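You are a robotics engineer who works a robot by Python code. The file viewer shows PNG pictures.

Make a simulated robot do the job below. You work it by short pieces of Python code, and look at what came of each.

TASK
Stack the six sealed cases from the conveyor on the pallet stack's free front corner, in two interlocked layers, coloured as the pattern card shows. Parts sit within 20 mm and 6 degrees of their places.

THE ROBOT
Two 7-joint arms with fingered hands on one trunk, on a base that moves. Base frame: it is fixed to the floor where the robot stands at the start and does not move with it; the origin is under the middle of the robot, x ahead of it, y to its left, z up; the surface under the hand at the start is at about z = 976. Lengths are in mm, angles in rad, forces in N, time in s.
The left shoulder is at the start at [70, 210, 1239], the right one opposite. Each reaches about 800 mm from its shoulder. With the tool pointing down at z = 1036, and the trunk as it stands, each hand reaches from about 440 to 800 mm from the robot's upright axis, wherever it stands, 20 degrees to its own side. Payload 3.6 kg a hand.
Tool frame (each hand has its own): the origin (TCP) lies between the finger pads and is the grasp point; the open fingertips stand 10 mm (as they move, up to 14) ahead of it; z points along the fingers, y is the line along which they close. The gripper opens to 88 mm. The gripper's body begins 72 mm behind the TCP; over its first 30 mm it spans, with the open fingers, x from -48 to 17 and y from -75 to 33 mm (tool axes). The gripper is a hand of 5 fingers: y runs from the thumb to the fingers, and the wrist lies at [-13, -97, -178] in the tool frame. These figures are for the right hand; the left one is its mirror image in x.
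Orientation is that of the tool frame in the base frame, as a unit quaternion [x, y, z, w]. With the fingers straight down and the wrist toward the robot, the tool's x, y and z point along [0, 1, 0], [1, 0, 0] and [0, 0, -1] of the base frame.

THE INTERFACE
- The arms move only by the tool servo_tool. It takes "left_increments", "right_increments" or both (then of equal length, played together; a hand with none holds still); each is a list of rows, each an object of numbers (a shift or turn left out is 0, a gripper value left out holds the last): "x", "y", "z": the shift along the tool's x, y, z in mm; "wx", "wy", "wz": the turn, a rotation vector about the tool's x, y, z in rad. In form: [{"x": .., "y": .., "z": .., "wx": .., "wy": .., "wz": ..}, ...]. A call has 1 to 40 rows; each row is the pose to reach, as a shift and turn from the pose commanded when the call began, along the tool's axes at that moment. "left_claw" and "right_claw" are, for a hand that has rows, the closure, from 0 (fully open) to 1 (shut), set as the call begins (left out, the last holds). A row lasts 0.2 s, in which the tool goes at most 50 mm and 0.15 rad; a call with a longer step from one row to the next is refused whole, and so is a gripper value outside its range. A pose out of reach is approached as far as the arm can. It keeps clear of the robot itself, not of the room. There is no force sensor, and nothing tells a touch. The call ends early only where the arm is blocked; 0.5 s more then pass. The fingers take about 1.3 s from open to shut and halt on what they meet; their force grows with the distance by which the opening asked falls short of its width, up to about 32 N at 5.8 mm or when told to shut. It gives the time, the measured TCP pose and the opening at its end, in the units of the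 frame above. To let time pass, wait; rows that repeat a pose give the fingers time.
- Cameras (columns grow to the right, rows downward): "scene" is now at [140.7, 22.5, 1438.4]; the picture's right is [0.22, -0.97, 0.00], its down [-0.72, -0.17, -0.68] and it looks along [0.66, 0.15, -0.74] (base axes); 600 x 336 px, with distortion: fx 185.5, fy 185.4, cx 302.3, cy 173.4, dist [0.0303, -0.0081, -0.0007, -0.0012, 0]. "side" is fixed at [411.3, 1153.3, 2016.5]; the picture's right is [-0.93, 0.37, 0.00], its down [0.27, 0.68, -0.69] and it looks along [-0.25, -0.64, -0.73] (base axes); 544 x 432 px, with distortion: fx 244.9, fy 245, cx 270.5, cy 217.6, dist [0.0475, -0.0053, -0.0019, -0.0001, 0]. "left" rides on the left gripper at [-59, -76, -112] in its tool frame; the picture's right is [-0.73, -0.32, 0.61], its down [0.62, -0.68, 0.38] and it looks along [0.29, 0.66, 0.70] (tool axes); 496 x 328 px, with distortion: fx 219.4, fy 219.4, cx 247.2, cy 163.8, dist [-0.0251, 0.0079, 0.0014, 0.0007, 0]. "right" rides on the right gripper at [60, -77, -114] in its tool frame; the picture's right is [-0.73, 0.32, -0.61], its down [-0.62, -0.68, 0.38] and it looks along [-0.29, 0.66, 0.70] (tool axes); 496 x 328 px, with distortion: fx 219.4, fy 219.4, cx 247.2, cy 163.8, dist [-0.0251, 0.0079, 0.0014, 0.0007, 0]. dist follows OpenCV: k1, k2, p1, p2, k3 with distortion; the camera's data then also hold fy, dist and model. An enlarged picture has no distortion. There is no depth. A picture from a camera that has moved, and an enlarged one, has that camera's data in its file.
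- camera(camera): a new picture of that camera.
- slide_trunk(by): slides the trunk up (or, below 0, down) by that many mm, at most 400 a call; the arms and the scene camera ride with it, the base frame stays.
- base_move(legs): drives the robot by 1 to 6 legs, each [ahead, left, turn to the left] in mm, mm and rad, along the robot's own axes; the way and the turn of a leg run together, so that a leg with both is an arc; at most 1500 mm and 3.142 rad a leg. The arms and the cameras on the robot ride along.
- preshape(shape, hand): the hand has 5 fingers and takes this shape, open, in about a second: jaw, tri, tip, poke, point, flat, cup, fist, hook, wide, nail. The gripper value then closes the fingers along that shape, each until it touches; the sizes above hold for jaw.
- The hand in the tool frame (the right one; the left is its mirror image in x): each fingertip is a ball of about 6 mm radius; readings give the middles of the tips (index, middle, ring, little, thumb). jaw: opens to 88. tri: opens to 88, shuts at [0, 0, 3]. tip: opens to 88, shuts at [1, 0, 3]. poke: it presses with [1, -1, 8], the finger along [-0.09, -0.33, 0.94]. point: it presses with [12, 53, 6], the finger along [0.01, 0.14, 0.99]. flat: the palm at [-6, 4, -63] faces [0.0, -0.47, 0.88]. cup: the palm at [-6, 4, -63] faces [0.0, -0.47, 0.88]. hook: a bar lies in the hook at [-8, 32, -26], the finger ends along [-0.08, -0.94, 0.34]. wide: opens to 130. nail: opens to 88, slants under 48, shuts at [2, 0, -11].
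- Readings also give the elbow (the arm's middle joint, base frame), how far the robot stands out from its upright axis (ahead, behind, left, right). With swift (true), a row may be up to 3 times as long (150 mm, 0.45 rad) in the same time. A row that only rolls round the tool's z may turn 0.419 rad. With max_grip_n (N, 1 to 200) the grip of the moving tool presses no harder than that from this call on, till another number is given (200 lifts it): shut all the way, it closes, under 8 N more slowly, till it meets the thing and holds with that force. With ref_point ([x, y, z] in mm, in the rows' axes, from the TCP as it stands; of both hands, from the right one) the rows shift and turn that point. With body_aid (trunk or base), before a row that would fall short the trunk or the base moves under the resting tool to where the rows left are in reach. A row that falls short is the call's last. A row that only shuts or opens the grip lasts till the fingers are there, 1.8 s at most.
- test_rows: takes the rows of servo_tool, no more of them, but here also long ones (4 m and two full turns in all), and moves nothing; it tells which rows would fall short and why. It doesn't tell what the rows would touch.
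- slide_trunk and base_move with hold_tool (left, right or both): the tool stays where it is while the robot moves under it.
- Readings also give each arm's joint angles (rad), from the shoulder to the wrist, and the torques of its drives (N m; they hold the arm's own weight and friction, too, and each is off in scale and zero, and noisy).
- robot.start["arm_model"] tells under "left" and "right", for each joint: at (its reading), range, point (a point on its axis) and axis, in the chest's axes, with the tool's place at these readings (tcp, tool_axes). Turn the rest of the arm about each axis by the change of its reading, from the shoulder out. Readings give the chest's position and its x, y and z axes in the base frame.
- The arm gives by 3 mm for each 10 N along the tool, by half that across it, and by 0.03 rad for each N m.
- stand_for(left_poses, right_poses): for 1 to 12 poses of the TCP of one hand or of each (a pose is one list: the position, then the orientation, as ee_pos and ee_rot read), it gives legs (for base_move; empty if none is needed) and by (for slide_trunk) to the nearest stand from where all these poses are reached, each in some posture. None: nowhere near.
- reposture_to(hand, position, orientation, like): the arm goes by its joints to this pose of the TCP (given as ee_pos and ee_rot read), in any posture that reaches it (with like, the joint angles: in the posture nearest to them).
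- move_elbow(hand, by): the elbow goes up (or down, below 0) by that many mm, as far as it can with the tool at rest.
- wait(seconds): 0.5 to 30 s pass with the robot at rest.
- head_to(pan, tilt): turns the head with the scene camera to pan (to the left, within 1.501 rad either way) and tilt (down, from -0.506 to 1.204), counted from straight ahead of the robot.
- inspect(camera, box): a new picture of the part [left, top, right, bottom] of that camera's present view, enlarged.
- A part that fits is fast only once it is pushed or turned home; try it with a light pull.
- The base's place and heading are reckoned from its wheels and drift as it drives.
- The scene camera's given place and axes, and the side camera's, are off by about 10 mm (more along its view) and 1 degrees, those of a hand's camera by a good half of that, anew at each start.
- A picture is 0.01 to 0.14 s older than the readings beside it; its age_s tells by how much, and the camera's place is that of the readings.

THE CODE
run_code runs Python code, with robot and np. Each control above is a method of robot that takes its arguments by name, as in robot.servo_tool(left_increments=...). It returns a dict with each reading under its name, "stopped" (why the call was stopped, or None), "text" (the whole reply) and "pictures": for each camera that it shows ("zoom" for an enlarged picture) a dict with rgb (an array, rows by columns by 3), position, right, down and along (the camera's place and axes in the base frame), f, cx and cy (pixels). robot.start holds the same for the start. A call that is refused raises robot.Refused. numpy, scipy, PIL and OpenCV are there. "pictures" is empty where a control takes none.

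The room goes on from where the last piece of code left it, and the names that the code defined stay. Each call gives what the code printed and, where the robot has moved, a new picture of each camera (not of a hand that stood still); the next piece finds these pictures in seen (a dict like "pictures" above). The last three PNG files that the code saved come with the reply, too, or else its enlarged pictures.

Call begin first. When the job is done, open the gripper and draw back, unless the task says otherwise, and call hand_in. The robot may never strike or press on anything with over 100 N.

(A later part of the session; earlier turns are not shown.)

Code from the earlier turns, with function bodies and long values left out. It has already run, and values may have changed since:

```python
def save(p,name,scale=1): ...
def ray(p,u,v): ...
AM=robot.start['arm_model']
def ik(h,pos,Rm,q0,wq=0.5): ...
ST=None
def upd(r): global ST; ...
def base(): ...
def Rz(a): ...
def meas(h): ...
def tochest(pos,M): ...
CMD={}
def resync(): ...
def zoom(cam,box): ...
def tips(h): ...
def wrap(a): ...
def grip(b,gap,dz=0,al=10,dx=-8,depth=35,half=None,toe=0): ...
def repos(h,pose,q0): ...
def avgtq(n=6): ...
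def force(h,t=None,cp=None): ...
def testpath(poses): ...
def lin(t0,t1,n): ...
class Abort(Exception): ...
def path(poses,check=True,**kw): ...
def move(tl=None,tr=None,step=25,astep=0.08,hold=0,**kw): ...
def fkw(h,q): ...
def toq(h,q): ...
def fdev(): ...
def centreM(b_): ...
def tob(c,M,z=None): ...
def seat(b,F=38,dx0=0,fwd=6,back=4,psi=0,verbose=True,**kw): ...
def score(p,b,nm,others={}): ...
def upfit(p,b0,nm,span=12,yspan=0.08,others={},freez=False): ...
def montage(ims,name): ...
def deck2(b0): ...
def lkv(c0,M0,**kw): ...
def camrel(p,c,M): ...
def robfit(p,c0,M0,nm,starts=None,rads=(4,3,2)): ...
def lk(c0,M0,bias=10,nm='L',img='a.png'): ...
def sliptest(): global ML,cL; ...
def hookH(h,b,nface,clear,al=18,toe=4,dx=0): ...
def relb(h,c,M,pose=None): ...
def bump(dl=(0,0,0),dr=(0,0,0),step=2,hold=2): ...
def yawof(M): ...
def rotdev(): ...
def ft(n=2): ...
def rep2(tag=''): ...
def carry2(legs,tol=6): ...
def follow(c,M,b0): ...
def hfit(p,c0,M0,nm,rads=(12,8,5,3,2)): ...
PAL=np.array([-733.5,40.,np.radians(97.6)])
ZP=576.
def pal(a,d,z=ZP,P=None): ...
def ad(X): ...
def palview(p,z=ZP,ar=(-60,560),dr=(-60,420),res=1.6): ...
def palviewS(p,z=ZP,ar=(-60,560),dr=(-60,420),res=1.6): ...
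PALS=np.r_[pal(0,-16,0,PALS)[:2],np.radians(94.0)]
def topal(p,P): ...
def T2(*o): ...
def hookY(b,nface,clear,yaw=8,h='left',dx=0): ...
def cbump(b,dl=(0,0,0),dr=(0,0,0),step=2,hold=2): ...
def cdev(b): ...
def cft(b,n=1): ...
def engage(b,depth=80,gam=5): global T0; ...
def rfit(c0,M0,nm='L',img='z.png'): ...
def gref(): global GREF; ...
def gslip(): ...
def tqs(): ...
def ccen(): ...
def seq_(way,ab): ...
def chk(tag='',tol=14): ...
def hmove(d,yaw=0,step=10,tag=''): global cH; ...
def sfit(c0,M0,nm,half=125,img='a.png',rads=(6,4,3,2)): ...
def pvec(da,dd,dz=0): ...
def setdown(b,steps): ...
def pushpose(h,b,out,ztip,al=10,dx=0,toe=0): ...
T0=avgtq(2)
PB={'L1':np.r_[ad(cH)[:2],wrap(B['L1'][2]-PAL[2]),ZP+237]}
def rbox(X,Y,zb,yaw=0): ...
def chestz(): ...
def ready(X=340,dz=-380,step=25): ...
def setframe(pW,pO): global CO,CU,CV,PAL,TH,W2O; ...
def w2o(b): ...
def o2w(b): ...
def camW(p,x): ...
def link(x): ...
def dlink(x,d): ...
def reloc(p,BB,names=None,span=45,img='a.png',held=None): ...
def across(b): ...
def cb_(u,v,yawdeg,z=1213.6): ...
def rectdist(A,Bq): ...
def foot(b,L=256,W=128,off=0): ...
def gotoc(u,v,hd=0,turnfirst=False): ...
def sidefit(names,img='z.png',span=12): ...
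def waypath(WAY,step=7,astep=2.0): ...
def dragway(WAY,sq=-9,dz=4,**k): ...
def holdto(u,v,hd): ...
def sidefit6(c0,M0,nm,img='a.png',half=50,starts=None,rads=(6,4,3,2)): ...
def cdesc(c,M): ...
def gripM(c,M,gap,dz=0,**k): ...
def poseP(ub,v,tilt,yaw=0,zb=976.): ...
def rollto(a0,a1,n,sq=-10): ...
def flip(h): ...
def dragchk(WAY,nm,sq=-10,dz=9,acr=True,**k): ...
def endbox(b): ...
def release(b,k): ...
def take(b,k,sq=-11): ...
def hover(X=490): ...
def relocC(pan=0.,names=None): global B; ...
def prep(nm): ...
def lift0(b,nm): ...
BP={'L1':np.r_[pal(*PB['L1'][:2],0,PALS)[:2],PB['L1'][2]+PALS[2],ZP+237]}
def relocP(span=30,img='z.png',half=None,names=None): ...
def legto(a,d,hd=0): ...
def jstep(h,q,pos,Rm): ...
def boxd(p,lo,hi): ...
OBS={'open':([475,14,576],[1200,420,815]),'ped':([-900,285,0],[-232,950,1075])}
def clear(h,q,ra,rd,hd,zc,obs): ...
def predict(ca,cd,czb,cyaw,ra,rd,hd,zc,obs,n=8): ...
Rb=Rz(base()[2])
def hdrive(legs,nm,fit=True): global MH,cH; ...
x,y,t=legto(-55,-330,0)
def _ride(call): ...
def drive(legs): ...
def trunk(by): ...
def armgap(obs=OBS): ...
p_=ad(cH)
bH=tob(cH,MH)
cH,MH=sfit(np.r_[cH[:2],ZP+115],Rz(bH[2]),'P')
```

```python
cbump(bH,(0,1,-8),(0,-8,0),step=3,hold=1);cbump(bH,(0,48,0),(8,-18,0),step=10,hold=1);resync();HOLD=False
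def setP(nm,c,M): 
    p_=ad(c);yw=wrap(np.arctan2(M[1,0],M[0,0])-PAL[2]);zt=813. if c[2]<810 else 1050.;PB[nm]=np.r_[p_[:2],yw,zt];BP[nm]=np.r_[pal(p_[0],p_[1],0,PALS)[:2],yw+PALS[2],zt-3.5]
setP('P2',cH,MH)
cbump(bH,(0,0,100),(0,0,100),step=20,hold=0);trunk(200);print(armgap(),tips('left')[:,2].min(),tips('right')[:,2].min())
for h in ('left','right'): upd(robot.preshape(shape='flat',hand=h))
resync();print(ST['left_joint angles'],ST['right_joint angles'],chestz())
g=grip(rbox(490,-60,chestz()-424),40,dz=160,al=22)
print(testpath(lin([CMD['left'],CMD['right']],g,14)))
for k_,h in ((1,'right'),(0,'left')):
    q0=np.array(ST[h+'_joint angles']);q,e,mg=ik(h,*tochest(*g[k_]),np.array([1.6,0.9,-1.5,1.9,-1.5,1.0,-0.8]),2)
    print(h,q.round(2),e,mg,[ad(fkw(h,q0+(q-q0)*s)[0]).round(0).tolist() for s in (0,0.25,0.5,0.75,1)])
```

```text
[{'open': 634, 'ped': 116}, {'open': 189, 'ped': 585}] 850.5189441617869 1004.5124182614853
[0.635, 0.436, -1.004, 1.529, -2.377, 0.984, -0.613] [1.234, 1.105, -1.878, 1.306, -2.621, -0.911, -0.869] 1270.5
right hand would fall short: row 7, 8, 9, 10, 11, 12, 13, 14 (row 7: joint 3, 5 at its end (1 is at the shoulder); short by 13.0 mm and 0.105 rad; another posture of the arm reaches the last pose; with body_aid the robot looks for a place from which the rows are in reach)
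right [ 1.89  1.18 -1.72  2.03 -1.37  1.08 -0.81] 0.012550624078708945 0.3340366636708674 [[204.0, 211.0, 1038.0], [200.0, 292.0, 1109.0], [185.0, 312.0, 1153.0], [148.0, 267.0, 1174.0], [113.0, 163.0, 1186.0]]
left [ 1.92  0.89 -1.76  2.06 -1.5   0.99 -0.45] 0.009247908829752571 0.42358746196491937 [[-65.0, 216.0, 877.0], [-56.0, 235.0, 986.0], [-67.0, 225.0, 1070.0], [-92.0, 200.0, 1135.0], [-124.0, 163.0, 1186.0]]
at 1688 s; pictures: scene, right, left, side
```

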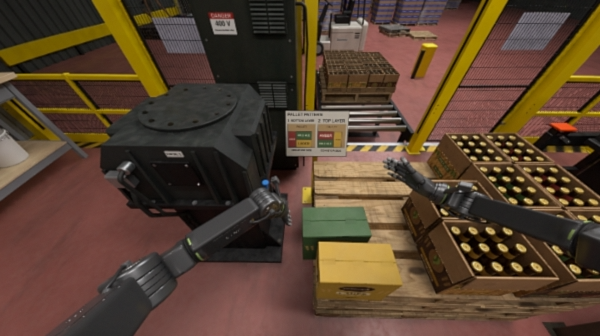

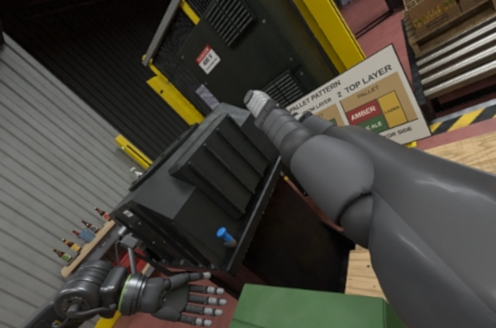

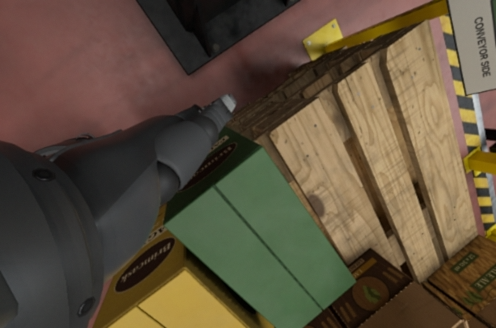

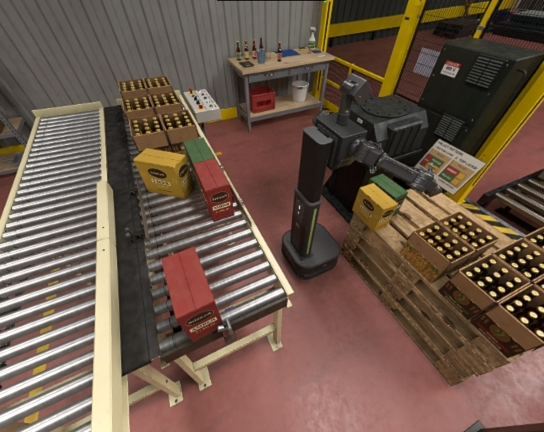

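```python
import inspect as _i
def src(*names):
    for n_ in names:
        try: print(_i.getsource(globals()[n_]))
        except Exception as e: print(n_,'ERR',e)
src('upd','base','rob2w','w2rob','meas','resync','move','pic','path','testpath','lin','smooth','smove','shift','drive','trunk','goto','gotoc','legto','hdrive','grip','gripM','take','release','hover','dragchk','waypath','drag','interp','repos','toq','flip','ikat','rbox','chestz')
```

```text
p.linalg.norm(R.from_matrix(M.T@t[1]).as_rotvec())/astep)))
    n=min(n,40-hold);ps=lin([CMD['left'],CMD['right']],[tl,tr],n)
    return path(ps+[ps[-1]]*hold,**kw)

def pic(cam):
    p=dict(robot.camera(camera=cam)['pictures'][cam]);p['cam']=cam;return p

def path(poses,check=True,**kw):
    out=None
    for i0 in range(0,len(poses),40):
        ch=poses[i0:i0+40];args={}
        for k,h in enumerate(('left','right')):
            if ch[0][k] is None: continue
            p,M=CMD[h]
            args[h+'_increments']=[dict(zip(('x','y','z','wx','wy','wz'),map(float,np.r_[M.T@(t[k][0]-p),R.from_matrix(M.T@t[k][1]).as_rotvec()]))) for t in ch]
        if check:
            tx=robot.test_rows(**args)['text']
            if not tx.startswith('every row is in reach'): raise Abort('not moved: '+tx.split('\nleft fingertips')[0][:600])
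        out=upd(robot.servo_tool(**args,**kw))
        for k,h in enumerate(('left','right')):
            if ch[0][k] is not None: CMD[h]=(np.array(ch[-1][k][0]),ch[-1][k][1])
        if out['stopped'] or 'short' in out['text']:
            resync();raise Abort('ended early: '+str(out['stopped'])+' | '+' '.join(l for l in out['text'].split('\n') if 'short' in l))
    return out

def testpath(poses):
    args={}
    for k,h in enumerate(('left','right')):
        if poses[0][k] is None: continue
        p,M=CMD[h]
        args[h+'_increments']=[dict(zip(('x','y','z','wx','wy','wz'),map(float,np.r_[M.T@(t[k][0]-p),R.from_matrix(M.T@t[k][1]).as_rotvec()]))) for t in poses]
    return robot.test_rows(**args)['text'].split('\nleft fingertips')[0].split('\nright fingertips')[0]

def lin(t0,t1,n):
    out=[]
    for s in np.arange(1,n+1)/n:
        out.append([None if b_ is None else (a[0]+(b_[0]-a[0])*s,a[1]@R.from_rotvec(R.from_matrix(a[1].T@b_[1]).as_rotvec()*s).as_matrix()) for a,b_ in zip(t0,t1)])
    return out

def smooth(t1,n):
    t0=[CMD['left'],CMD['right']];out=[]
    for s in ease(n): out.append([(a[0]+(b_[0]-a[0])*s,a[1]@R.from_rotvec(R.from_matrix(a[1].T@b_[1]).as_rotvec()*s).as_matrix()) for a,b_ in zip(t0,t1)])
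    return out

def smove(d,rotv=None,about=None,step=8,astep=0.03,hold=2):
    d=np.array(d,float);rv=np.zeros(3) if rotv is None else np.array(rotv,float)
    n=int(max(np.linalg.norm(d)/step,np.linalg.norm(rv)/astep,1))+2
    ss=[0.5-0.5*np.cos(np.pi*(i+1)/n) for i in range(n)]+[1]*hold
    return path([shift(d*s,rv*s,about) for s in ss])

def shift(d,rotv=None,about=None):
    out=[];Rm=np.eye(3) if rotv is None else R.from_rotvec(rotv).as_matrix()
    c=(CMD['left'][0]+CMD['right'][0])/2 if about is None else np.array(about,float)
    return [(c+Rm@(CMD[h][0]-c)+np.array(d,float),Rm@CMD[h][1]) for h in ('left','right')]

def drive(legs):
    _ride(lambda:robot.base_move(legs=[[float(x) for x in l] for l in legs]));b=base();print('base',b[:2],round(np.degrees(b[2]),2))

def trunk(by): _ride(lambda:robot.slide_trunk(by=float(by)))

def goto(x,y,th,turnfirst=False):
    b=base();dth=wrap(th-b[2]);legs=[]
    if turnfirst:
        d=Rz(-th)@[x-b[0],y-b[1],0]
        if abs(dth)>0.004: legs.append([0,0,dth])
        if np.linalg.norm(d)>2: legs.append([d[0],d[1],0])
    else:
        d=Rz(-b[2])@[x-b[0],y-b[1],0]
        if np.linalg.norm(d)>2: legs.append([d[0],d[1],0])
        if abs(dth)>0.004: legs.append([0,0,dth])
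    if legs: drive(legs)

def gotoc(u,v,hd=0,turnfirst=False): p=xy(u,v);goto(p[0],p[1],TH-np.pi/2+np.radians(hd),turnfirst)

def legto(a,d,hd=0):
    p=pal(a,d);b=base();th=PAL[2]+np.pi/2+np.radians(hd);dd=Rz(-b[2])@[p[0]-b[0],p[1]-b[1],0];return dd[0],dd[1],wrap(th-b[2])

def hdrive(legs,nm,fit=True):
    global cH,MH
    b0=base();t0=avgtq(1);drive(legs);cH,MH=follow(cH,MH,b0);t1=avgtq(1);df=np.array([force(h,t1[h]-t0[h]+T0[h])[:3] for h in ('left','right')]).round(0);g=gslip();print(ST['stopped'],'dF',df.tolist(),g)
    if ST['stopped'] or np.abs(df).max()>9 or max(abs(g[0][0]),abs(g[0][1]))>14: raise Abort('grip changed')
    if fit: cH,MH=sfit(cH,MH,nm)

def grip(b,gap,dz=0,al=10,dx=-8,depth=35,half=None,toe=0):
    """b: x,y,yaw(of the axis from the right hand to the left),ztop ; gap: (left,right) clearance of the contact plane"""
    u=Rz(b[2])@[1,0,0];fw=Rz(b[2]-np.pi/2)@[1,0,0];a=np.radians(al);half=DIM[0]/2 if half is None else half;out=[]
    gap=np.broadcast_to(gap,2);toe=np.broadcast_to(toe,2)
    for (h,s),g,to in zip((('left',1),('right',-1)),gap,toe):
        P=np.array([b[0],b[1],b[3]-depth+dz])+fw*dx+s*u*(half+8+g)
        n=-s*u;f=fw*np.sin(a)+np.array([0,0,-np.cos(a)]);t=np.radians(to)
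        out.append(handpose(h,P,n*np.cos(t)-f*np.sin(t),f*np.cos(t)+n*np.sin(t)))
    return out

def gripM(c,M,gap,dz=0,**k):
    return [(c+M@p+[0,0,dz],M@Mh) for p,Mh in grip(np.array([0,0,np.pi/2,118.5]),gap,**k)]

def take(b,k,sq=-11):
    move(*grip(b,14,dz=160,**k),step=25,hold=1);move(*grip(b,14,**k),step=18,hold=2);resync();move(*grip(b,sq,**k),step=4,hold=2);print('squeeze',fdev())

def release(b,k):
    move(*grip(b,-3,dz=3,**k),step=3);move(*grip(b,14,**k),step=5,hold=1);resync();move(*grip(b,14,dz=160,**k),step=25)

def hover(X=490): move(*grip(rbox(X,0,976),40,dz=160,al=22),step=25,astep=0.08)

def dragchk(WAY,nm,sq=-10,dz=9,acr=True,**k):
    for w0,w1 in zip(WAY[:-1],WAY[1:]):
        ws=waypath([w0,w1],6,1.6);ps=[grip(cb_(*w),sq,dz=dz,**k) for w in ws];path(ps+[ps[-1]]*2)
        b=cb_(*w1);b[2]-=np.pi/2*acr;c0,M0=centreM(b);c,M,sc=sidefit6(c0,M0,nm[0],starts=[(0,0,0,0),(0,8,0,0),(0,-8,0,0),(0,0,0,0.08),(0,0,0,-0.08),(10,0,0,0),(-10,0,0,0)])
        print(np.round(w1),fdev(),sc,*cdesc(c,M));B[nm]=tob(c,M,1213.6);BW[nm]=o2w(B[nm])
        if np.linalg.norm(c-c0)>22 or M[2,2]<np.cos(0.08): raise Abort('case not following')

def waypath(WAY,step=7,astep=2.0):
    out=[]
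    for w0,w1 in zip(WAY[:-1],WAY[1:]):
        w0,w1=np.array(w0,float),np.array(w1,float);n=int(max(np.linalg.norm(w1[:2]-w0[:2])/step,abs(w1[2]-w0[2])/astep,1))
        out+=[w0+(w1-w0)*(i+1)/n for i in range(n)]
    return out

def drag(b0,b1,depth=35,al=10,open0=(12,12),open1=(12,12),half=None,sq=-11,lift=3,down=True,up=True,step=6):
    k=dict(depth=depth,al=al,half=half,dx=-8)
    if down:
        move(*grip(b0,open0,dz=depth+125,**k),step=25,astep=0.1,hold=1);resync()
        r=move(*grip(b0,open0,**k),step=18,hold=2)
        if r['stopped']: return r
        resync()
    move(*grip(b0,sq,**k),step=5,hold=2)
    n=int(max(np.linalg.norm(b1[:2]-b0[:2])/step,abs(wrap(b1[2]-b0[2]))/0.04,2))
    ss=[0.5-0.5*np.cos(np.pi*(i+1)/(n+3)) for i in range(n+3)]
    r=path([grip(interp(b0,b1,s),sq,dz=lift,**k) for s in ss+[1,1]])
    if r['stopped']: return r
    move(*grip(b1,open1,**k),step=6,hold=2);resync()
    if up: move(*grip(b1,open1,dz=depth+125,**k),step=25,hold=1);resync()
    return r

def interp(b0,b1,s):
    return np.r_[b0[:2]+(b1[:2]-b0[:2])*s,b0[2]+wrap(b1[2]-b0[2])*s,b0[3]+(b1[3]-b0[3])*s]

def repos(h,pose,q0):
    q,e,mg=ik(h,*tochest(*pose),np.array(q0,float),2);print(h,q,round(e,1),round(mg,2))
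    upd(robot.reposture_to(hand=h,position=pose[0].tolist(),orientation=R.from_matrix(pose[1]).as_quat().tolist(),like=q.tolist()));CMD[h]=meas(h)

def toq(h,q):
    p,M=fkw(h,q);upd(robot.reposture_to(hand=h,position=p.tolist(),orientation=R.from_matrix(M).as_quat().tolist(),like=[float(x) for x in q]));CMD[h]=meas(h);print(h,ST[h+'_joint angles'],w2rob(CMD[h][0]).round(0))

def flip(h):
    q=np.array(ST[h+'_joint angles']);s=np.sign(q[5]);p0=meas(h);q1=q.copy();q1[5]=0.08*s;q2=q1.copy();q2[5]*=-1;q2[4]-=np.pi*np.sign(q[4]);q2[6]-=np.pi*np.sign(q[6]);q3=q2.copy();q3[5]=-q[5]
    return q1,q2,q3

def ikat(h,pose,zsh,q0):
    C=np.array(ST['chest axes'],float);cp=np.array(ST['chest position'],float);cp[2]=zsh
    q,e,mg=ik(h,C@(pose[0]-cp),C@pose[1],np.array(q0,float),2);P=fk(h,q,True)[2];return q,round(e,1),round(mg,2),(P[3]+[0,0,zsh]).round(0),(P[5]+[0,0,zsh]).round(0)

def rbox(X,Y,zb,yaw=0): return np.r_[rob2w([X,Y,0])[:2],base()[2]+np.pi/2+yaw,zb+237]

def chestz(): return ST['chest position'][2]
at 1688 s; pictures: none, as the robot has not moved
```

```python
g=grip(rbox(490,-60,chestz()-424),40,dz=160,al=22)
print([ (ad(t[0]).round(0)) for t in g])
repos('right',g[1],[1.89,1.18,-1.72,2.03,-1.37,1.08,-0.81])
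print(ST['stopped'],ST['right_joint angles'],ad(meas('right')[0]).round(0))
repos('left',g[0],[1.92,0.89,-1.76,2.06,-1.5,0.99,-0.45])
print(ST['stopped'],ST['left_joint angles'],ad(meas('left')[0]).round(0))
print(ad(np.r_[base()[:2],0]),chestz())
```

```text
[array([-124.,  163., 1187.]), array([ 113.,  163., 1187.])]
right [ 1.89  1.18 -1.72  2.03 -1.37  1.08 -0.81] 0.0 0.33
Traceback (most recent call last):
  File "code187", line 3, in <module>
    repos('right',g[1],[1.89,1.18,-1.72,2.03,-1.37,1.08,-0.81])
    ~~~~~^^^^^^^^^^^^^^^^^^^^^^^^^^^^^^^^^^^^^^^^^^^^^^^^^^^^^^
  File "code26", line 6, in repos
    upd(robot.reposture_to(hand=h,position=pose[0].tolist(),orientation=R.from_matrix(pose[1]).as_quat().tolist(),like=q.tolist()));CMD[h]=meas(h)
        ~~~~~~~~~~~~~~~~~~^^^^^^^^^^^^^^^^^^^^^^^^^^^^^^^^^^^^^^^^^^^^^^^^^^^^^^^^^^^^^^^^^^^^^^^^^^^^^^^^^^^^^^^^^^^^^^^^^^^^^^^^
Refused: it found no way there; nothing moved
at 1688 s; pictures: scene, side
```

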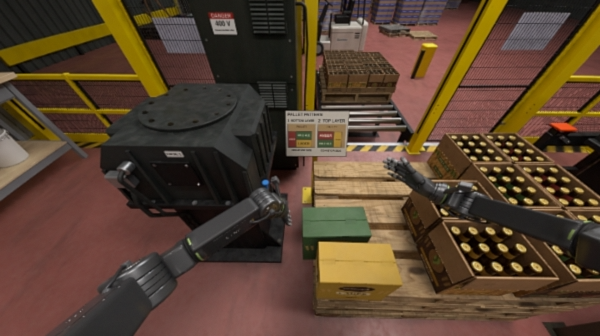

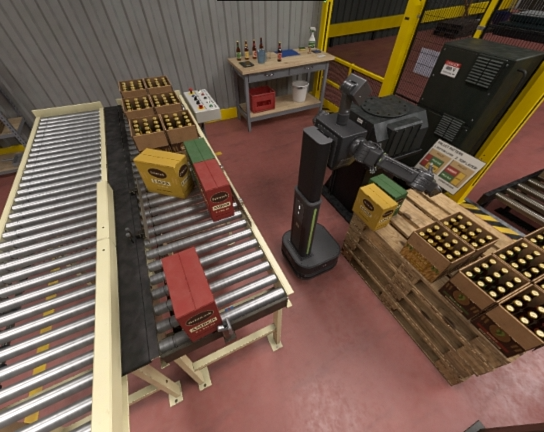

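```python
z=zoom('scene',[275,100,360,165]);save(z,'card.png',1)
for q in flip('right'):
    p,M=fkw('right',q);print(q.round(2),ad(p).round(0))
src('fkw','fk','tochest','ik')
```

```text
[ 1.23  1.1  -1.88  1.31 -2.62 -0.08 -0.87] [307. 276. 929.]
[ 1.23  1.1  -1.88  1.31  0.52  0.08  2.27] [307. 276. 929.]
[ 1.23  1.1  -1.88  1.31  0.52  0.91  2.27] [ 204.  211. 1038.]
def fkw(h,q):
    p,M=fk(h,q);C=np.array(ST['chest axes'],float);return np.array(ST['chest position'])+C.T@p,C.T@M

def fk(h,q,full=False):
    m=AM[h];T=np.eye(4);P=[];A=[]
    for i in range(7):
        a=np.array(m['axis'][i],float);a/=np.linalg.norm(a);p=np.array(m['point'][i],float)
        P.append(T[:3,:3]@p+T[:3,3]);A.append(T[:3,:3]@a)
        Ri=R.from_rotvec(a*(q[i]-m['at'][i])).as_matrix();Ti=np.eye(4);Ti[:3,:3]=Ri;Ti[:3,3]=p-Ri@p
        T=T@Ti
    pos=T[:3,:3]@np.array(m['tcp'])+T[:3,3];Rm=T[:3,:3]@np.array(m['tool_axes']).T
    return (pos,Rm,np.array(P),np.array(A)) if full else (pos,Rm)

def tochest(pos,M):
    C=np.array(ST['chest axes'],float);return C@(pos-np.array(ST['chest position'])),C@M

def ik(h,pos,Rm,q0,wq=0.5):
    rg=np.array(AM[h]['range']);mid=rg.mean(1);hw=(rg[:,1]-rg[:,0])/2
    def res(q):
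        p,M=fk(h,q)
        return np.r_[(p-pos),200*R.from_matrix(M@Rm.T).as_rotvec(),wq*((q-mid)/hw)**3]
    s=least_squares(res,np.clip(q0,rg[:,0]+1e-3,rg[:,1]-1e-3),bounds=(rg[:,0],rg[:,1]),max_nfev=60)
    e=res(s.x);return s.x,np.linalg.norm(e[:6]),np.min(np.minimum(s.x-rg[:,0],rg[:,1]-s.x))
at 1688 s; pictures: card.png
```

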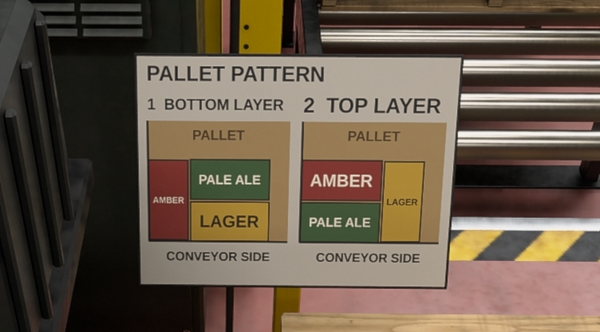

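```python
trunk(120)
q0=np.array(ST['right_joint angles']);q1=np.array([1.89,1.18,-1.72,2.03,-1.37,1.08,-0.81])
for s in np.linspace(0,1,9):
    q=q0+(q1-q0)*s;p,M=fkw('right',q);print(round(s,2),q.round(2),ad(p).round(0),ad(p+M@[-8,87,-14]).round(0))
q0=np.array(ST['left_joint angles']);q1=np.array([1.92,0.89,-1.76,2.06,-1.5,0.99,-0.45])
for s in np.linspace(0,1,9):
    q=q0+(q1-q0)*s;p,M=fkw('left',q);print(round(s,2),q.round(2),ad(p).round(0),ad(p+M@[8,87,-14]).round(0))
```

```text
0.0 [ 1.23  1.1  -1.87  1.31 -2.62 -0.91 -0.87] [ 205.  211. 1159.] [ 214.  299. 1155.]
0.12 [ 1.31  1.11 -1.85  1.4  -2.46 -0.66 -0.87] [ 202.  258. 1196.] [ 228.  343. 1187.]
0.25 [ 1.4   1.12 -1.84  1.49 -2.31 -0.41 -0.86] [ 201.  292. 1229.] [ 239.  369. 1209.]
0.38 [ 1.48  1.13 -1.82  1.58 -2.15 -0.16 -0.85] [ 197.  310. 1254.] [ 242.  379. 1223.]
0.5 [ 1.56  1.14 -1.8   1.67 -2.    0.08 -0.84] [ 187.  312. 1272.] [ 236.  372. 1229.]
0.62 [ 1.64  1.15 -1.78  1.76 -1.84  0.33 -0.83] [ 171.  298. 1285.] [ 220.  347. 1230.]
0.75 [ 1.72  1.16 -1.76  1.85 -1.68  0.58 -0.83] [ 150.  268. 1294.] [ 200.  306. 1231.]
0.88 [ 1.81  1.17 -1.74  1.94 -1.53  0.83 -0.82] [ 130.  223. 1300.] [ 181.  250. 1233.]
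1.0 [ 1.89  1.18 -1.72  2.03 -1.37  1.08 -0.81] [ 116.  164. 1307.] [ 169.  182. 1238.]
0.0 [ 0.64  0.44 -1.    1.52 -2.38  0.98 -0.61] [-64. 216. 997.] [-115.  221.  924.]
0.12 [ 0.8   0.49 -1.1   1.59 -2.27  0.98 -0.59] [ -57.  231. 1054.] [-106.  243.  981.]
0.25 [ 0.96  0.55 -1.19  1.66 -2.16  0.98 -0.57] [ -56.  236. 1105.] [-104.  253. 1033.]
0.38 [ 1.12  0.61 -1.29  1.72 -2.05  0.98 -0.55] [ -59.  234. 1150.] [-107.  255. 1079.]
0.5 [ 1.28  0.66 -1.38  1.79 -1.94  0.99 -0.53] [ -66.  226. 1190.] [-115.  250. 1120.]
0.62 [ 1.44  0.72 -1.48  1.86 -1.83  0.99 -0.51] [ -77.  215. 1225.] [-127.  239. 1156.]
0.75 [ 1.6   0.78 -1.57  1.93 -1.72  0.99 -0.49] [ -91.  201. 1255.] [-143.  224. 1187.]
0.88 [ 1.76  0.83 -1.67  1.99 -1.61  0.99 -0.47] [-107.  184. 1283.] [-159.  205. 1215.]
1.0 [ 1.92  0.89 -1.76  2.06 -1.5   0.99 -0.45] [-123.  164. 1307.] [-176.  182. 1239.]
at 1691 s; pictures: scene, right, left, side
```

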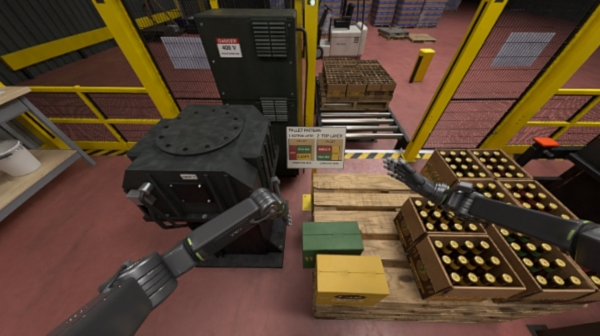

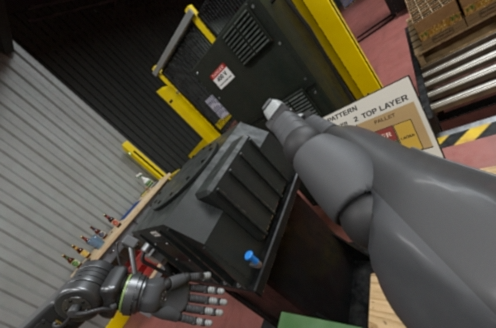

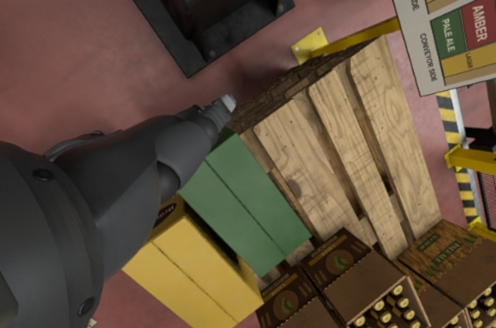

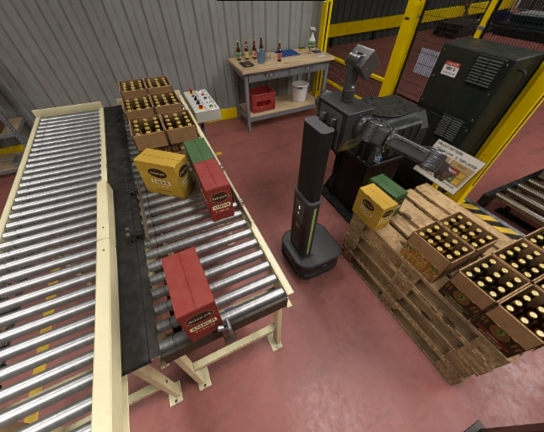

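```python
def qsteps(h,q1,ss=(0.25,0.5,0.75,1)):
    q0=np.array(ST[h+'_joint angles'])
    for s in ss: toq(h,q0+(np.array(q1)-q0)*s)
QH={'right':[1.89,1.18,-1.72,2.03,-1.37,1.08,-0.81],'left':[1.92,0.89,-1.76,2.06,-1.5,0.99,-0.45]}
qsteps('right',QH['right'],(0.3,0.6,1))
qsteps('left',QH['left'],(0.5,1))
```

```text
right [1.395, 1.138, -1.784, 1.527, -2.302, -0.311, -0.812] [ 636. -265. 1239.]
right [1.653, 1.157, -1.815, 1.749, -1.861, 0.269, -0.831] [ 637. -240. 1284.]
right [1.862, 1.194, -1.682, 2.037, -1.374, 1.093, -0.812] [ 500. -182. 1306.]
left [1.255, 0.66, -1.36, 1.803, -1.96, 1.004, -0.524] [ 561.    2. 1189.]
left [1.871, 0.885, -1.698, 2.063, -1.527, 1.03, -0.431] [ 500.   56. 1309.]
at 1699 s; pictures: scene, right, left, side
```

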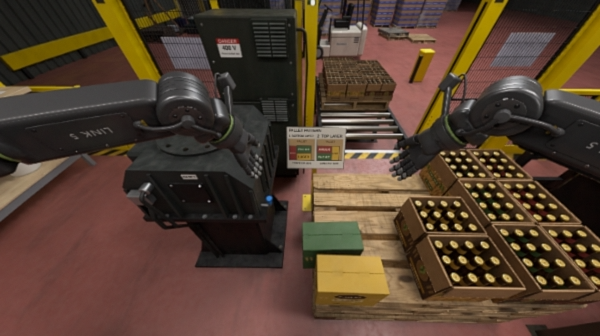

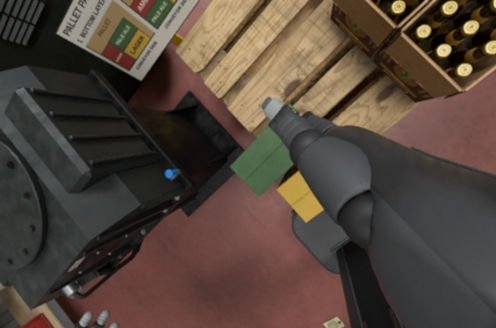

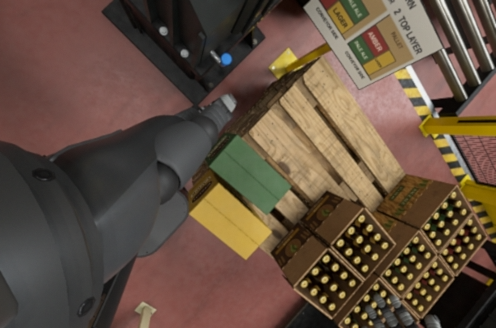

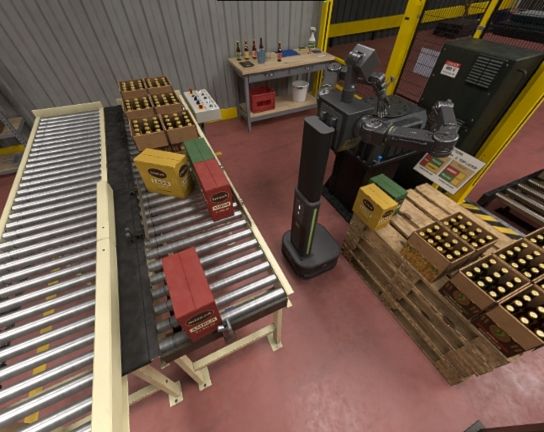

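```python
drive([legto(170,-345,0)]);trunk(-200);print(chestz(),armgap(),tips('left')[:,2].min(),tips('right')[:,2].min())
upd(robot.head_to(pan=0.,tilt=0.75));resync()
relocP();print(ad(np.r_[base()[:2],0]),np.degrees(wrap(base()[2]-PAL[2]-np.pi/2)))
```

```text
base [-429.6  244.1] -169.71
1197.4 [{'open': 603, 'ped': 298}, {'open': 380, 'ped': 694}] 1037.9164435050977 1036.8764030423422
reloc (54, 90) [0.4 1.1 0.4]
[ 170.65 -343.28    0.  ] -0.2813474184970195
at 1707 s; pictures: scene, right, left, side, z.png
```

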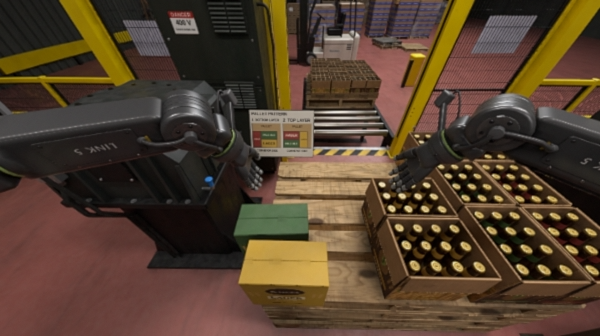

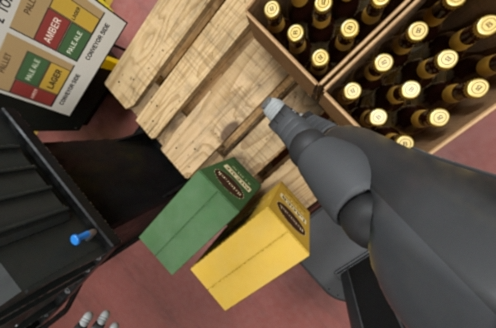

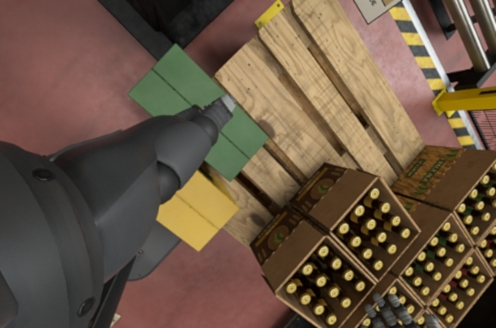

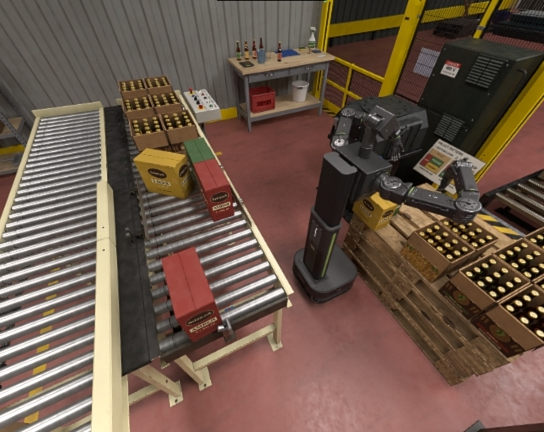

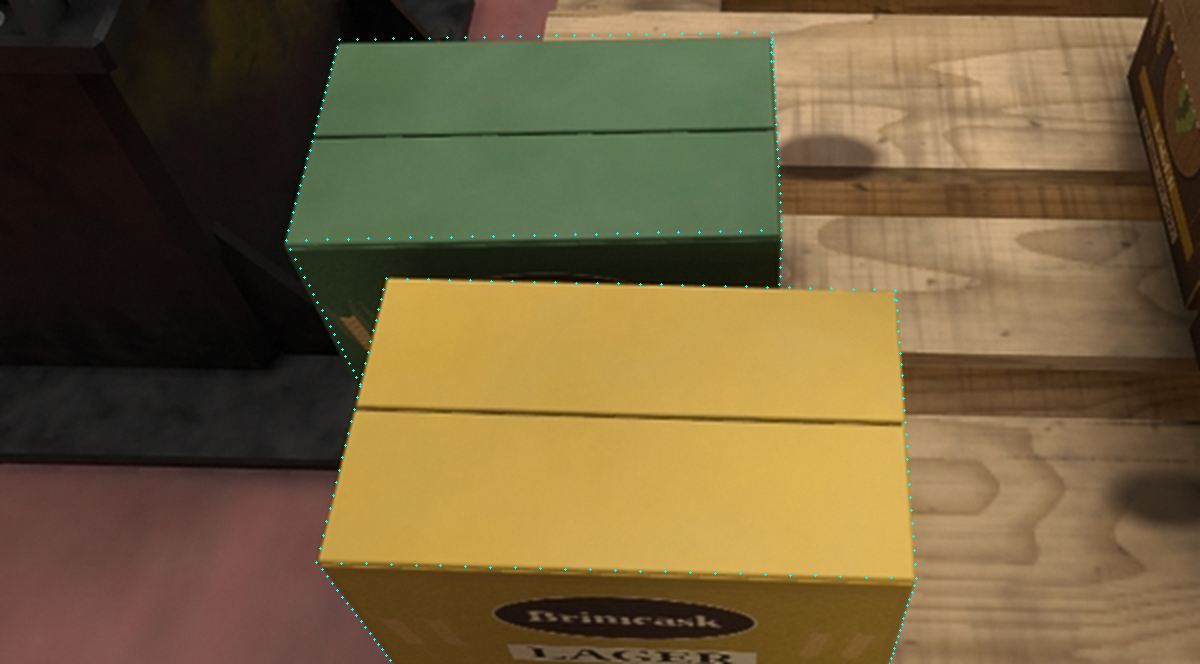

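```python
def pb_(a,d,yaw=0,z=813.): return np.r_[pal(a,d)[:2],PAL[2]+np.pi+np.radians(yaw),z]
def rpose():
    p=ad(np.r_[base()[:2],0]);return p[0],p[1],np.degrees(wrap(base()[2]-PAL[2]-np.pi/2))
def chkposes(ps,zc,obs=OBS,q0=None):
    C=np.array(ST['chest axes'],float);cp=np.array(ST['chest position'],float);cp[2]=zc
    qs=q0 or {h:np.array(ST[h+'_joint angles'],float) for h in ('left','right')};qs=dict(qs)
    for t in ps:
        o=[]
        for k_,h in enumerate(('left','right')):
            if t[k_] is None: continue
            qs[h]=jstep(h,qs[h],C@(t[k_][0]-cp),C@t[k_][1]);rg=np.array(AM[h]['range']);mg=np.min(np.minimum(qs[h]-rg[:,0],rg[:,1]-qs[h]))
            o.append((h[0],qs[h].round(2).tolist(),round(float(mg),2),*clear(h,qs[h],*rpose(),zc,obs)))
        print(*o,sep='\n   ')
    return qs
kp=dict(al=22,dx=-8)
for zc in (1010,1060):
    print(zc);chkposes([grip(pb_(60,207,2),14,dz=160,**kp),grip(pb_(60,207,2),14,**kp),grip(pb_(264,197),14,**kp),grip(pb_(264,197),14,dz=160,**kp),grip(pb_(118,52),14,al=22,dx=-15),grip(pb_(264,65),14,al=22,dx=-15)],zc)
```

```text
1010
('l', [1.79, 1.12, -1.67, 1.77, -1.33, 1.08, -0.99], 0.33, {'open': 567, 'ped': 126}, [-299.0, -116.0, 1044.0], [-143.0, 130.0, 1069.0])
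   ('r', [1.78, 0.54, -1.67, 1.69, -1.53, 1.01, -0.51], 0.41, {'open': 198, 'ped': 464}, [517.0, -5.0, 1066.0], [264.0, 142.0, 1069.0])
('l', [1.5, 1.08, -1.81, 1.73, -1.5, 0.73, -1.04], 0.69, {'open': 567, 'ped': 126}, [-294.0, -106.0, 993.0], [-143.0, 130.0, 909.0])
   ('r', [1.51, 0.51, -1.81, 1.65, -1.83, 0.76, -0.43], 0.65, {'open': 101, 'ped': 464}, [510.0, 3.0, 987.0], [264.0, 143.0, 909.0])
('l', [1.46, 0.62, -1.76, 1.76, -1.91, 0.8, -0.39], 0.61, {'open': 375, 'ped': 226}, [-191.0, -10.0, 978.0], [58.0, 127.0, 909.0])
   ('r', [1.48, 1.04, -1.78, 1.78, -1.56, 0.74, -0.97], 0.67, {'open': 42, 'ped': 664}, [635.0, -101.0, 988.0], [466.0, 125.0, 909.0])
('l', [1.72, 0.65, -1.58, 1.8, -1.6, 1.07, -0.46], 0.34, {'open': 436, 'ped': 227}, [-198.0, -15.0, 1051.0], [58.0, 126.0, 1069.0])
   ('r', [1.76, 1.07, -1.63, 1.82, -1.37, 1.09, -0.93], 0.32, {'open': 187, 'ped': 664}, [640.0, -109.0, 1041.0], [466.0, 124.0, 1069.0])
('l', [1.42, 1.32, -1.82, 2.39, -2.06, 0.77, -0.46], 0.13, {'open': 520, 'ped': 289}, [-327.0, -174.0, 988.0], [-88.0, -25.0, 909.0])
   ('r', [1.25, 0.9, -1.64, 2.38, -2.31, 1.04, -0.05], 0.14, {'open': 76, 'ped': 581}, [606.0, -76.0, 940.0], [319.0, -27.0, 909.0])
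('l', [1.33, 0.78, -1.71, 2.3, -2.31, 1.03, 0.03], 0.21, {'open': 376, 'ped': 274}, [-230.0, -43.0, 951.0], [58.0, -12.0, 909.0])
   ('r', [1.26, 1.39, -1.64, 2.32, -1.92, 0.77, -0.67], 0.2, {'open': 46, 'ped': 706}, [680.0, -199.0, 983.0], [465.0, -14.0, 909.0])
1060
('l', [1.71, 1.12, -1.73, 1.79, -1.39, 0.97, -1.0], 0.45, {'open': 585, 'ped': 126}, [-301.0, -116.0, 1079.0], [-143.0, 130.0, 1069.0])
   ('r', [1.69, 0.54, -1.7, 1.71, -1.63, 0.94, -0.48], 0.48, {'open': 218, 'ped': 464}, [518.0, -2.0, 1090.0], [264.0, 143.0, 1069.0])
('l', [1.41, 1.04, -1.84, 1.66, -1.52, 0.62, -1.07], 0.72, {'open': 573, 'ped': 126}, [-286.0, -97.0, 1025.0], [-143.0, 131.0, 909.0])
   ('r', [1.41, 0.48, -1.83, 1.58, -1.91, 0.69, -0.44], 0.72, {'open': 115, 'ped': 464}, [502.0, 2.0, 1006.0], [264.0, 143.0, 909.0])
('l', [1.35, 0.59, -1.76, 1.69, -2.0, 0.74, -0.39], 0.67, {'open': 375, 'ped': 229}, [-184.0, -12.0, 997.0], [58.0, 127.0, 909.0])
   ('r', [1.37, 1.0, -1.79, 1.71, -1.61, 0.65, -0.99], 0.77, {'open': 42, 'ped': 664}, [628.0, -94.0, 1017.0], [466.0, 125.0, 909.0])
('l', [1.62, 0.65, -1.6, 1.82, -1.71, 1.01, -0.44], 0.41, {'open': 436, 'ped': 225}, [-199.0, -13.0, 1072.0], [58.0, 126.0, 1069.0])
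   ('r', [1.66, 1.08, -1.65, 1.83, -1.44, 0.99, -0.94], 0.42, {'open': 202, 'ped': 664}, [642.0, -110.0, 1072.0], [466.0, 125.0, 1069.0])
('l', [1.26, 1.27, -1.83, 2.3, -2.23, 0.68, -0.41], 0.21, {'open': 520, 'ped': 289}, [-322.0, -164.0, 1018.0], [-88.0, -25.0, 909.0])
   ('r', [1.08, 0.88, -1.63, 2.29, -2.45, 0.99, -0.08], 0.22, {'open': 84, 'ped': 581}, [602.0, -87.0, 956.0], [319.0, -26.0, 909.0])
('l', [1.18, 0.76, -1.71, 2.22, -2.45, 0.98, 0.01], 0.29, {'open': 376, 'ped': 282}, [-227.0, -52.0, 965.0], [58.0, -12.0, 909.0])
   ('r', [1.12, 1.33, -1.64, 2.24, -2.06, 0.67, -0.64], 0.28, {'open': 46, 'ped': 706}, [675.0, -190.0, 1014.0], [465.0, -14.0, 909.0])
at 1707 s; pictures: none, as the robot has not moved
```

```python
b=pb_(PB['P2'][0],PB['P2'][1],np.degrees(wrap(PB['P2'][2]-np.pi)))
move(*grip(b,16,dz=310,**kp),step=25,hold=1);trunk(-150);resync()
move(*grip(b,16,dz=160,**kp),step=20,hold=1);move(*grip(b,16,**kp),step=15,hold=2);resync()
print(chestz(),armgap(),fdev())
c,M=sfit(*centreM(b),'P')
```

```text
1046.9 [{'open': 572, 'ped': 129}, {'open': 115, 'ped': 470}] [[-0.0, -0.0, -0.0], [-0.0, -0.0, -0.0]]
S (58, 59) rob [546.8 113.9 690.2] tilt [ 0.4 -0.5] yaw 2.4 pal [ 59.4 204.  690.2] 2.1 L [[150, -42, 128], [151, 17, 126]] R [[-151, -29, 116], [-152, -51, 177]]
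at 1717 s; pictures: scene, right, left, side, a.png
```

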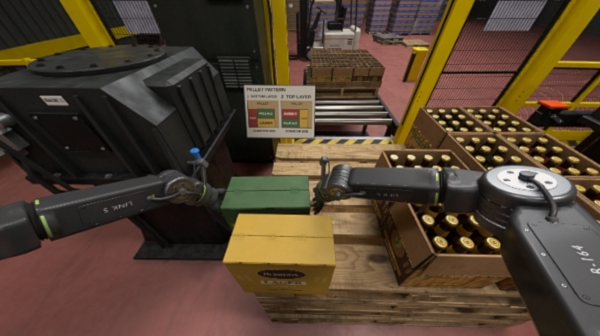

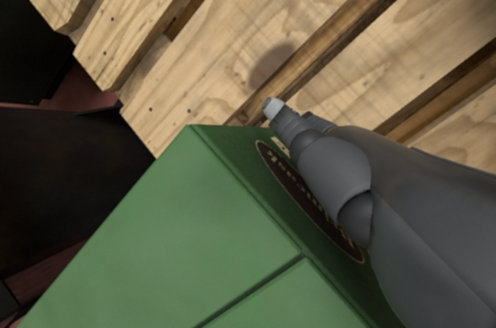

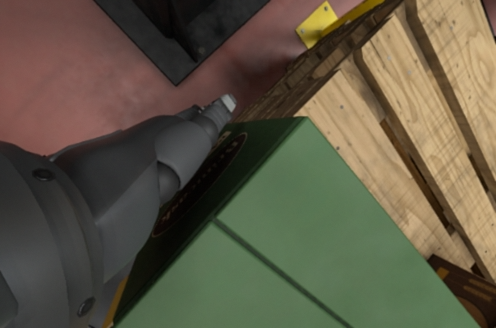

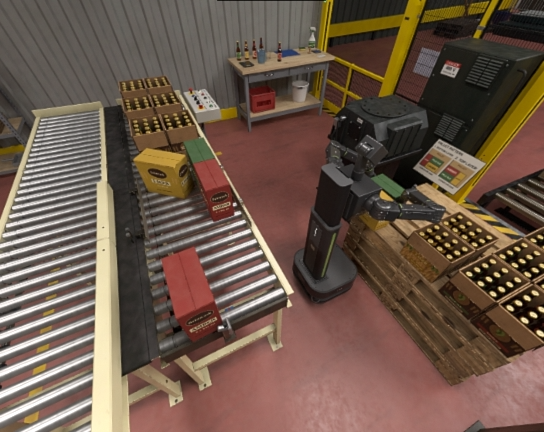

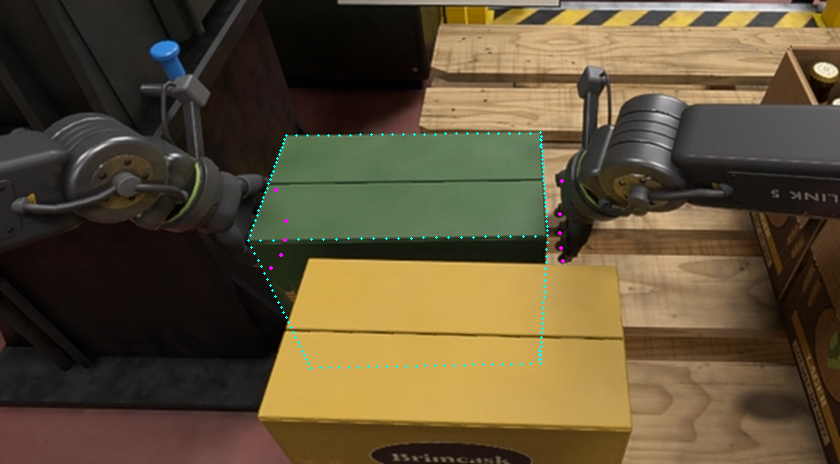

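```python
def pdrag(WAY,nm,sq=-9,dz=5,z=813.,acr=False,tol=15,**k):
    for w0,w1 in zip(WAY[:-1],WAY[1:]):
        ws=waypath([w0,w1],6,1.6);ps=[grip(pb_(*w,z),sq,dz=dz,**k) for w in ws];path(ps+[ps[-1]]*2)
        b=pb_(*w1,z);b[2]-=np.pi/2*acr;c0,M0=centreM(b);print(np.round(w1),fdev(),armgap())
        c,M=sfit(c0-[0,0,4],M0,nm[0])
        if np.linalg.norm((c-c0)[:2])>tol or M[2,2]<np.cos(0.06): raise Abort('case not following')
    return c,M
b=pb_(59.5,205,2)
move(*grip(b,-9,**kp),step=4,hold=2);print(fdev())
c,M=pdrag([(59.5,205,2),(110,205,0.5),(190,203,0)],'P2',**kp)
```

```text
[[-2.0, -15.0, -8.0], [-2.0, 26.0, -4.0]]
[110. 205.   0.] [[-1.0, -28.0, 2.0], [1.0, 11.0, -1.0]] [{'open': 510, 'ped': 166}, {'open': 108, 'ped': 498}]
S (52, 56) rob [549.3  68.7 687.6] tilt [-0.1  0. ] yaw 0.3 pal [103.4 206.2 687.6] 0.1 L [[131, -36, 137], [130, 23, 136]] R [[-141, -25, 124], [-138, -48, 183]]
[190 203   0] [[-5.0, -30.0, 5.0], [-3.0, 12.0, -2.0]] [{'open': 433, 'ped': 209}, {'open': 82, 'ped': 576}]
S (57, 62) rob [547.9 -13.1 688.1] tilt [0.  0.3] yaw -0.9 pal [185.2 204.6 688.1] -1.1 L [[132, -36, 137], [132, 23, 135]] R [[-135, -27, 122], [-135, -49, 180]]
at 1726 s; pictures: scene, right, left, side, a.png
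```

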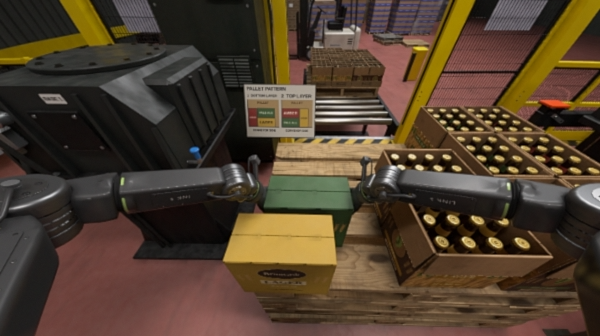

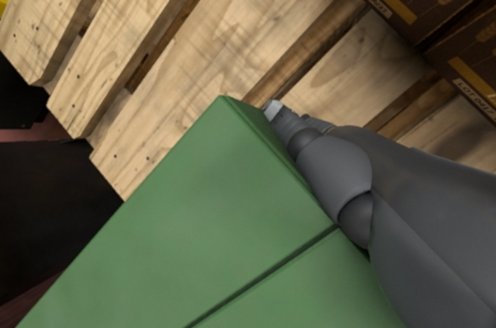

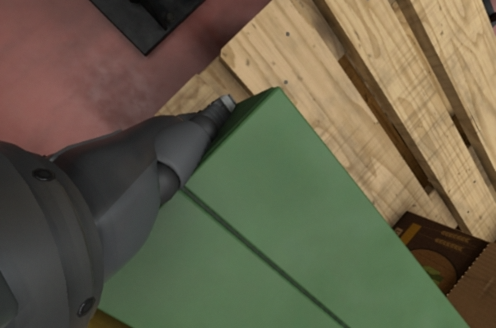

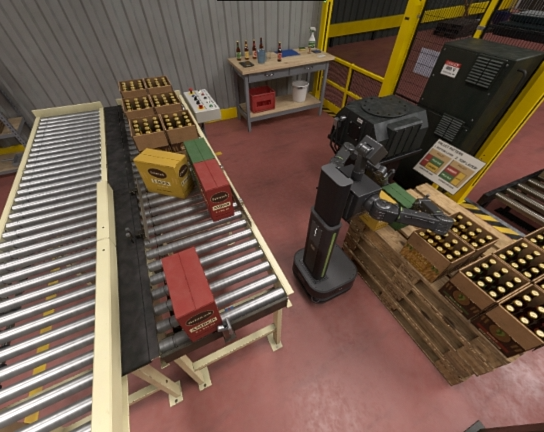

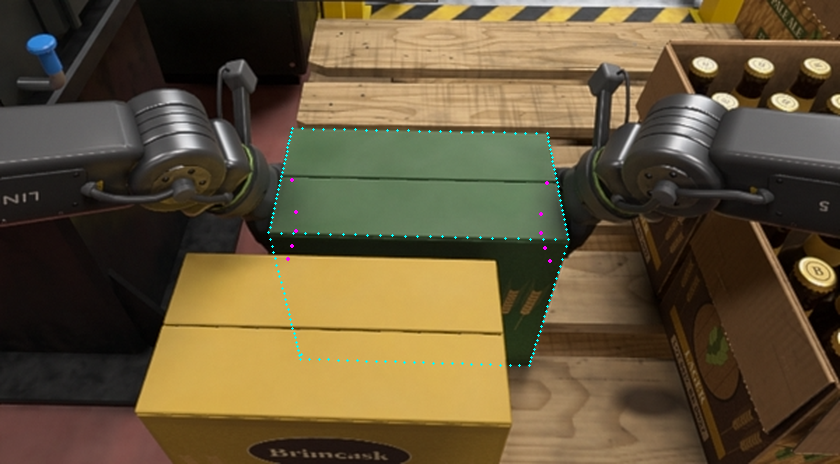

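```python
z=zoom('scene',[350,160,470,300]);save(z,'a.png',1)
print(z['rgb'].shape, ad(np.array(z['position'])).round(0))
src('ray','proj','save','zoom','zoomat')
```

```text
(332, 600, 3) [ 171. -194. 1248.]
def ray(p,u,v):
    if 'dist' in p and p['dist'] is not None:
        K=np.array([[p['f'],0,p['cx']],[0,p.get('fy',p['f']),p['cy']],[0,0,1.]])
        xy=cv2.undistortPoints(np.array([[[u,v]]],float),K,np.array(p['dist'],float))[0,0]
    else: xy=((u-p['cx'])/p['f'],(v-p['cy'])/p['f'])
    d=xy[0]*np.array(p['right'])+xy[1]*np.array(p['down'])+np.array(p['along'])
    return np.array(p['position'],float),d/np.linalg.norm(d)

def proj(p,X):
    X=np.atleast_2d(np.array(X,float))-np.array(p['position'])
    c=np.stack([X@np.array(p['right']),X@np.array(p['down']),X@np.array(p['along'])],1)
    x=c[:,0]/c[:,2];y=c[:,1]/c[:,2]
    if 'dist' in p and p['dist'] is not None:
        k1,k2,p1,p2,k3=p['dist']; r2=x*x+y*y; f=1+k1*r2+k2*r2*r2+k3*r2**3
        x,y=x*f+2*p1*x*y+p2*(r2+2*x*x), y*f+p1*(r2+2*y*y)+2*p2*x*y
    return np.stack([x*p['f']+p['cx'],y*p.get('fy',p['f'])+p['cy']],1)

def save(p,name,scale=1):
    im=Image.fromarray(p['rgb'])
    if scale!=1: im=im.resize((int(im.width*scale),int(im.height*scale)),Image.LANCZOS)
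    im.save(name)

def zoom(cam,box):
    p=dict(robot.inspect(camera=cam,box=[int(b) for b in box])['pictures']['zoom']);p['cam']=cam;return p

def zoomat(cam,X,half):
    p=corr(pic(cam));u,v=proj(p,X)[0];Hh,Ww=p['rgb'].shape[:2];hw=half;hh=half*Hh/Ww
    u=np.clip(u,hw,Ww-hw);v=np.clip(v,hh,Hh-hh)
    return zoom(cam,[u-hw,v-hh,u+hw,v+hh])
at 1726 s; pictures: a.png
```

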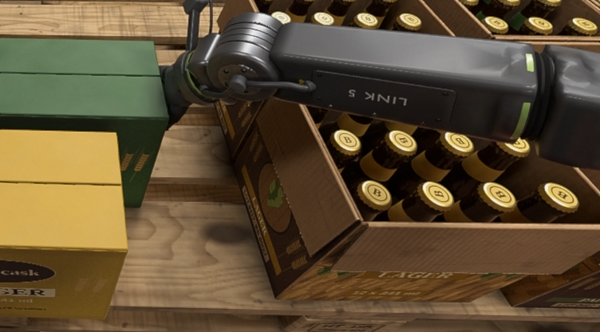

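```python
def ond(p,u,v,d):
    o,r=ray(p,u,v);o_=ad(o);r_=ad(o+r)-o_;return o_+r_*(d-o_[1])/r_[1]
def onzp(p,u,v,zz):
    o,r=ray(p,u,v);return ad(o+r*(zz-o[2])/r[2])
print('bottom corner',onzp(z,276,298,572).round(0),'top corner',onzp(z,364,222,809).round(0))
for d_ in (10,20,30): print(d_,'flap corner',ond(z,311,256,d_).round(0),'top corner',ond(z,364,222,d_).round(0))
```

```text
bottom corner [486.  -4. 572.] top corner [488.  -4. 809.]
10 flap corner [494.  10. 682.] top corner [511.  10. 777.]
20 flap corner [510.  20. 655.] top corner [528.  20. 754.]
30 flap corner [526.  30. 627.] top corner [544.  30. 731.]
at 1726 s; pictures: none, as the robot has not moved
```

```python
c,M=pdrag([(190,203,0),(235,198,0.7),(268,196,1.0)],'P2',**kp)
```

```text
[235. 198.   1.] [[-6.0, -34.0, 2.0], [-1.0, 8.0, -1.0]] [{'open': 389, 'ped': 224}, {'open': 64, 'ped': 619}]
S (61, 66) rob [542.8 -57.3 688.3] tilt [0.2 0.1] yaw -0.1 pal [229.4 199.3 688.3] -0.3 L [[135, -38, 137], [132, 22, 135]] R [[-134, -26, 122], [-135, -48, 182]]
[268. 196.   1.] [[-6.0, -27.0, -4.0], [0.0, 11.0, -3.0]] [{'open': 356, 'ped': 231}, {'open': 50, 'ped': 654}]
S (57, 66) rob [540.8 -92.1 688. ] tilt [0.2 0.1] yaw 0.1 pal [264.4 197.2 688. ] -0.0 L [[132, -37, 138], [133, 22, 137]] R [[-136, -26, 123], [-134, -47, 183]]
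at 1730 s; pictures: scene, right, left, side, a.png
```

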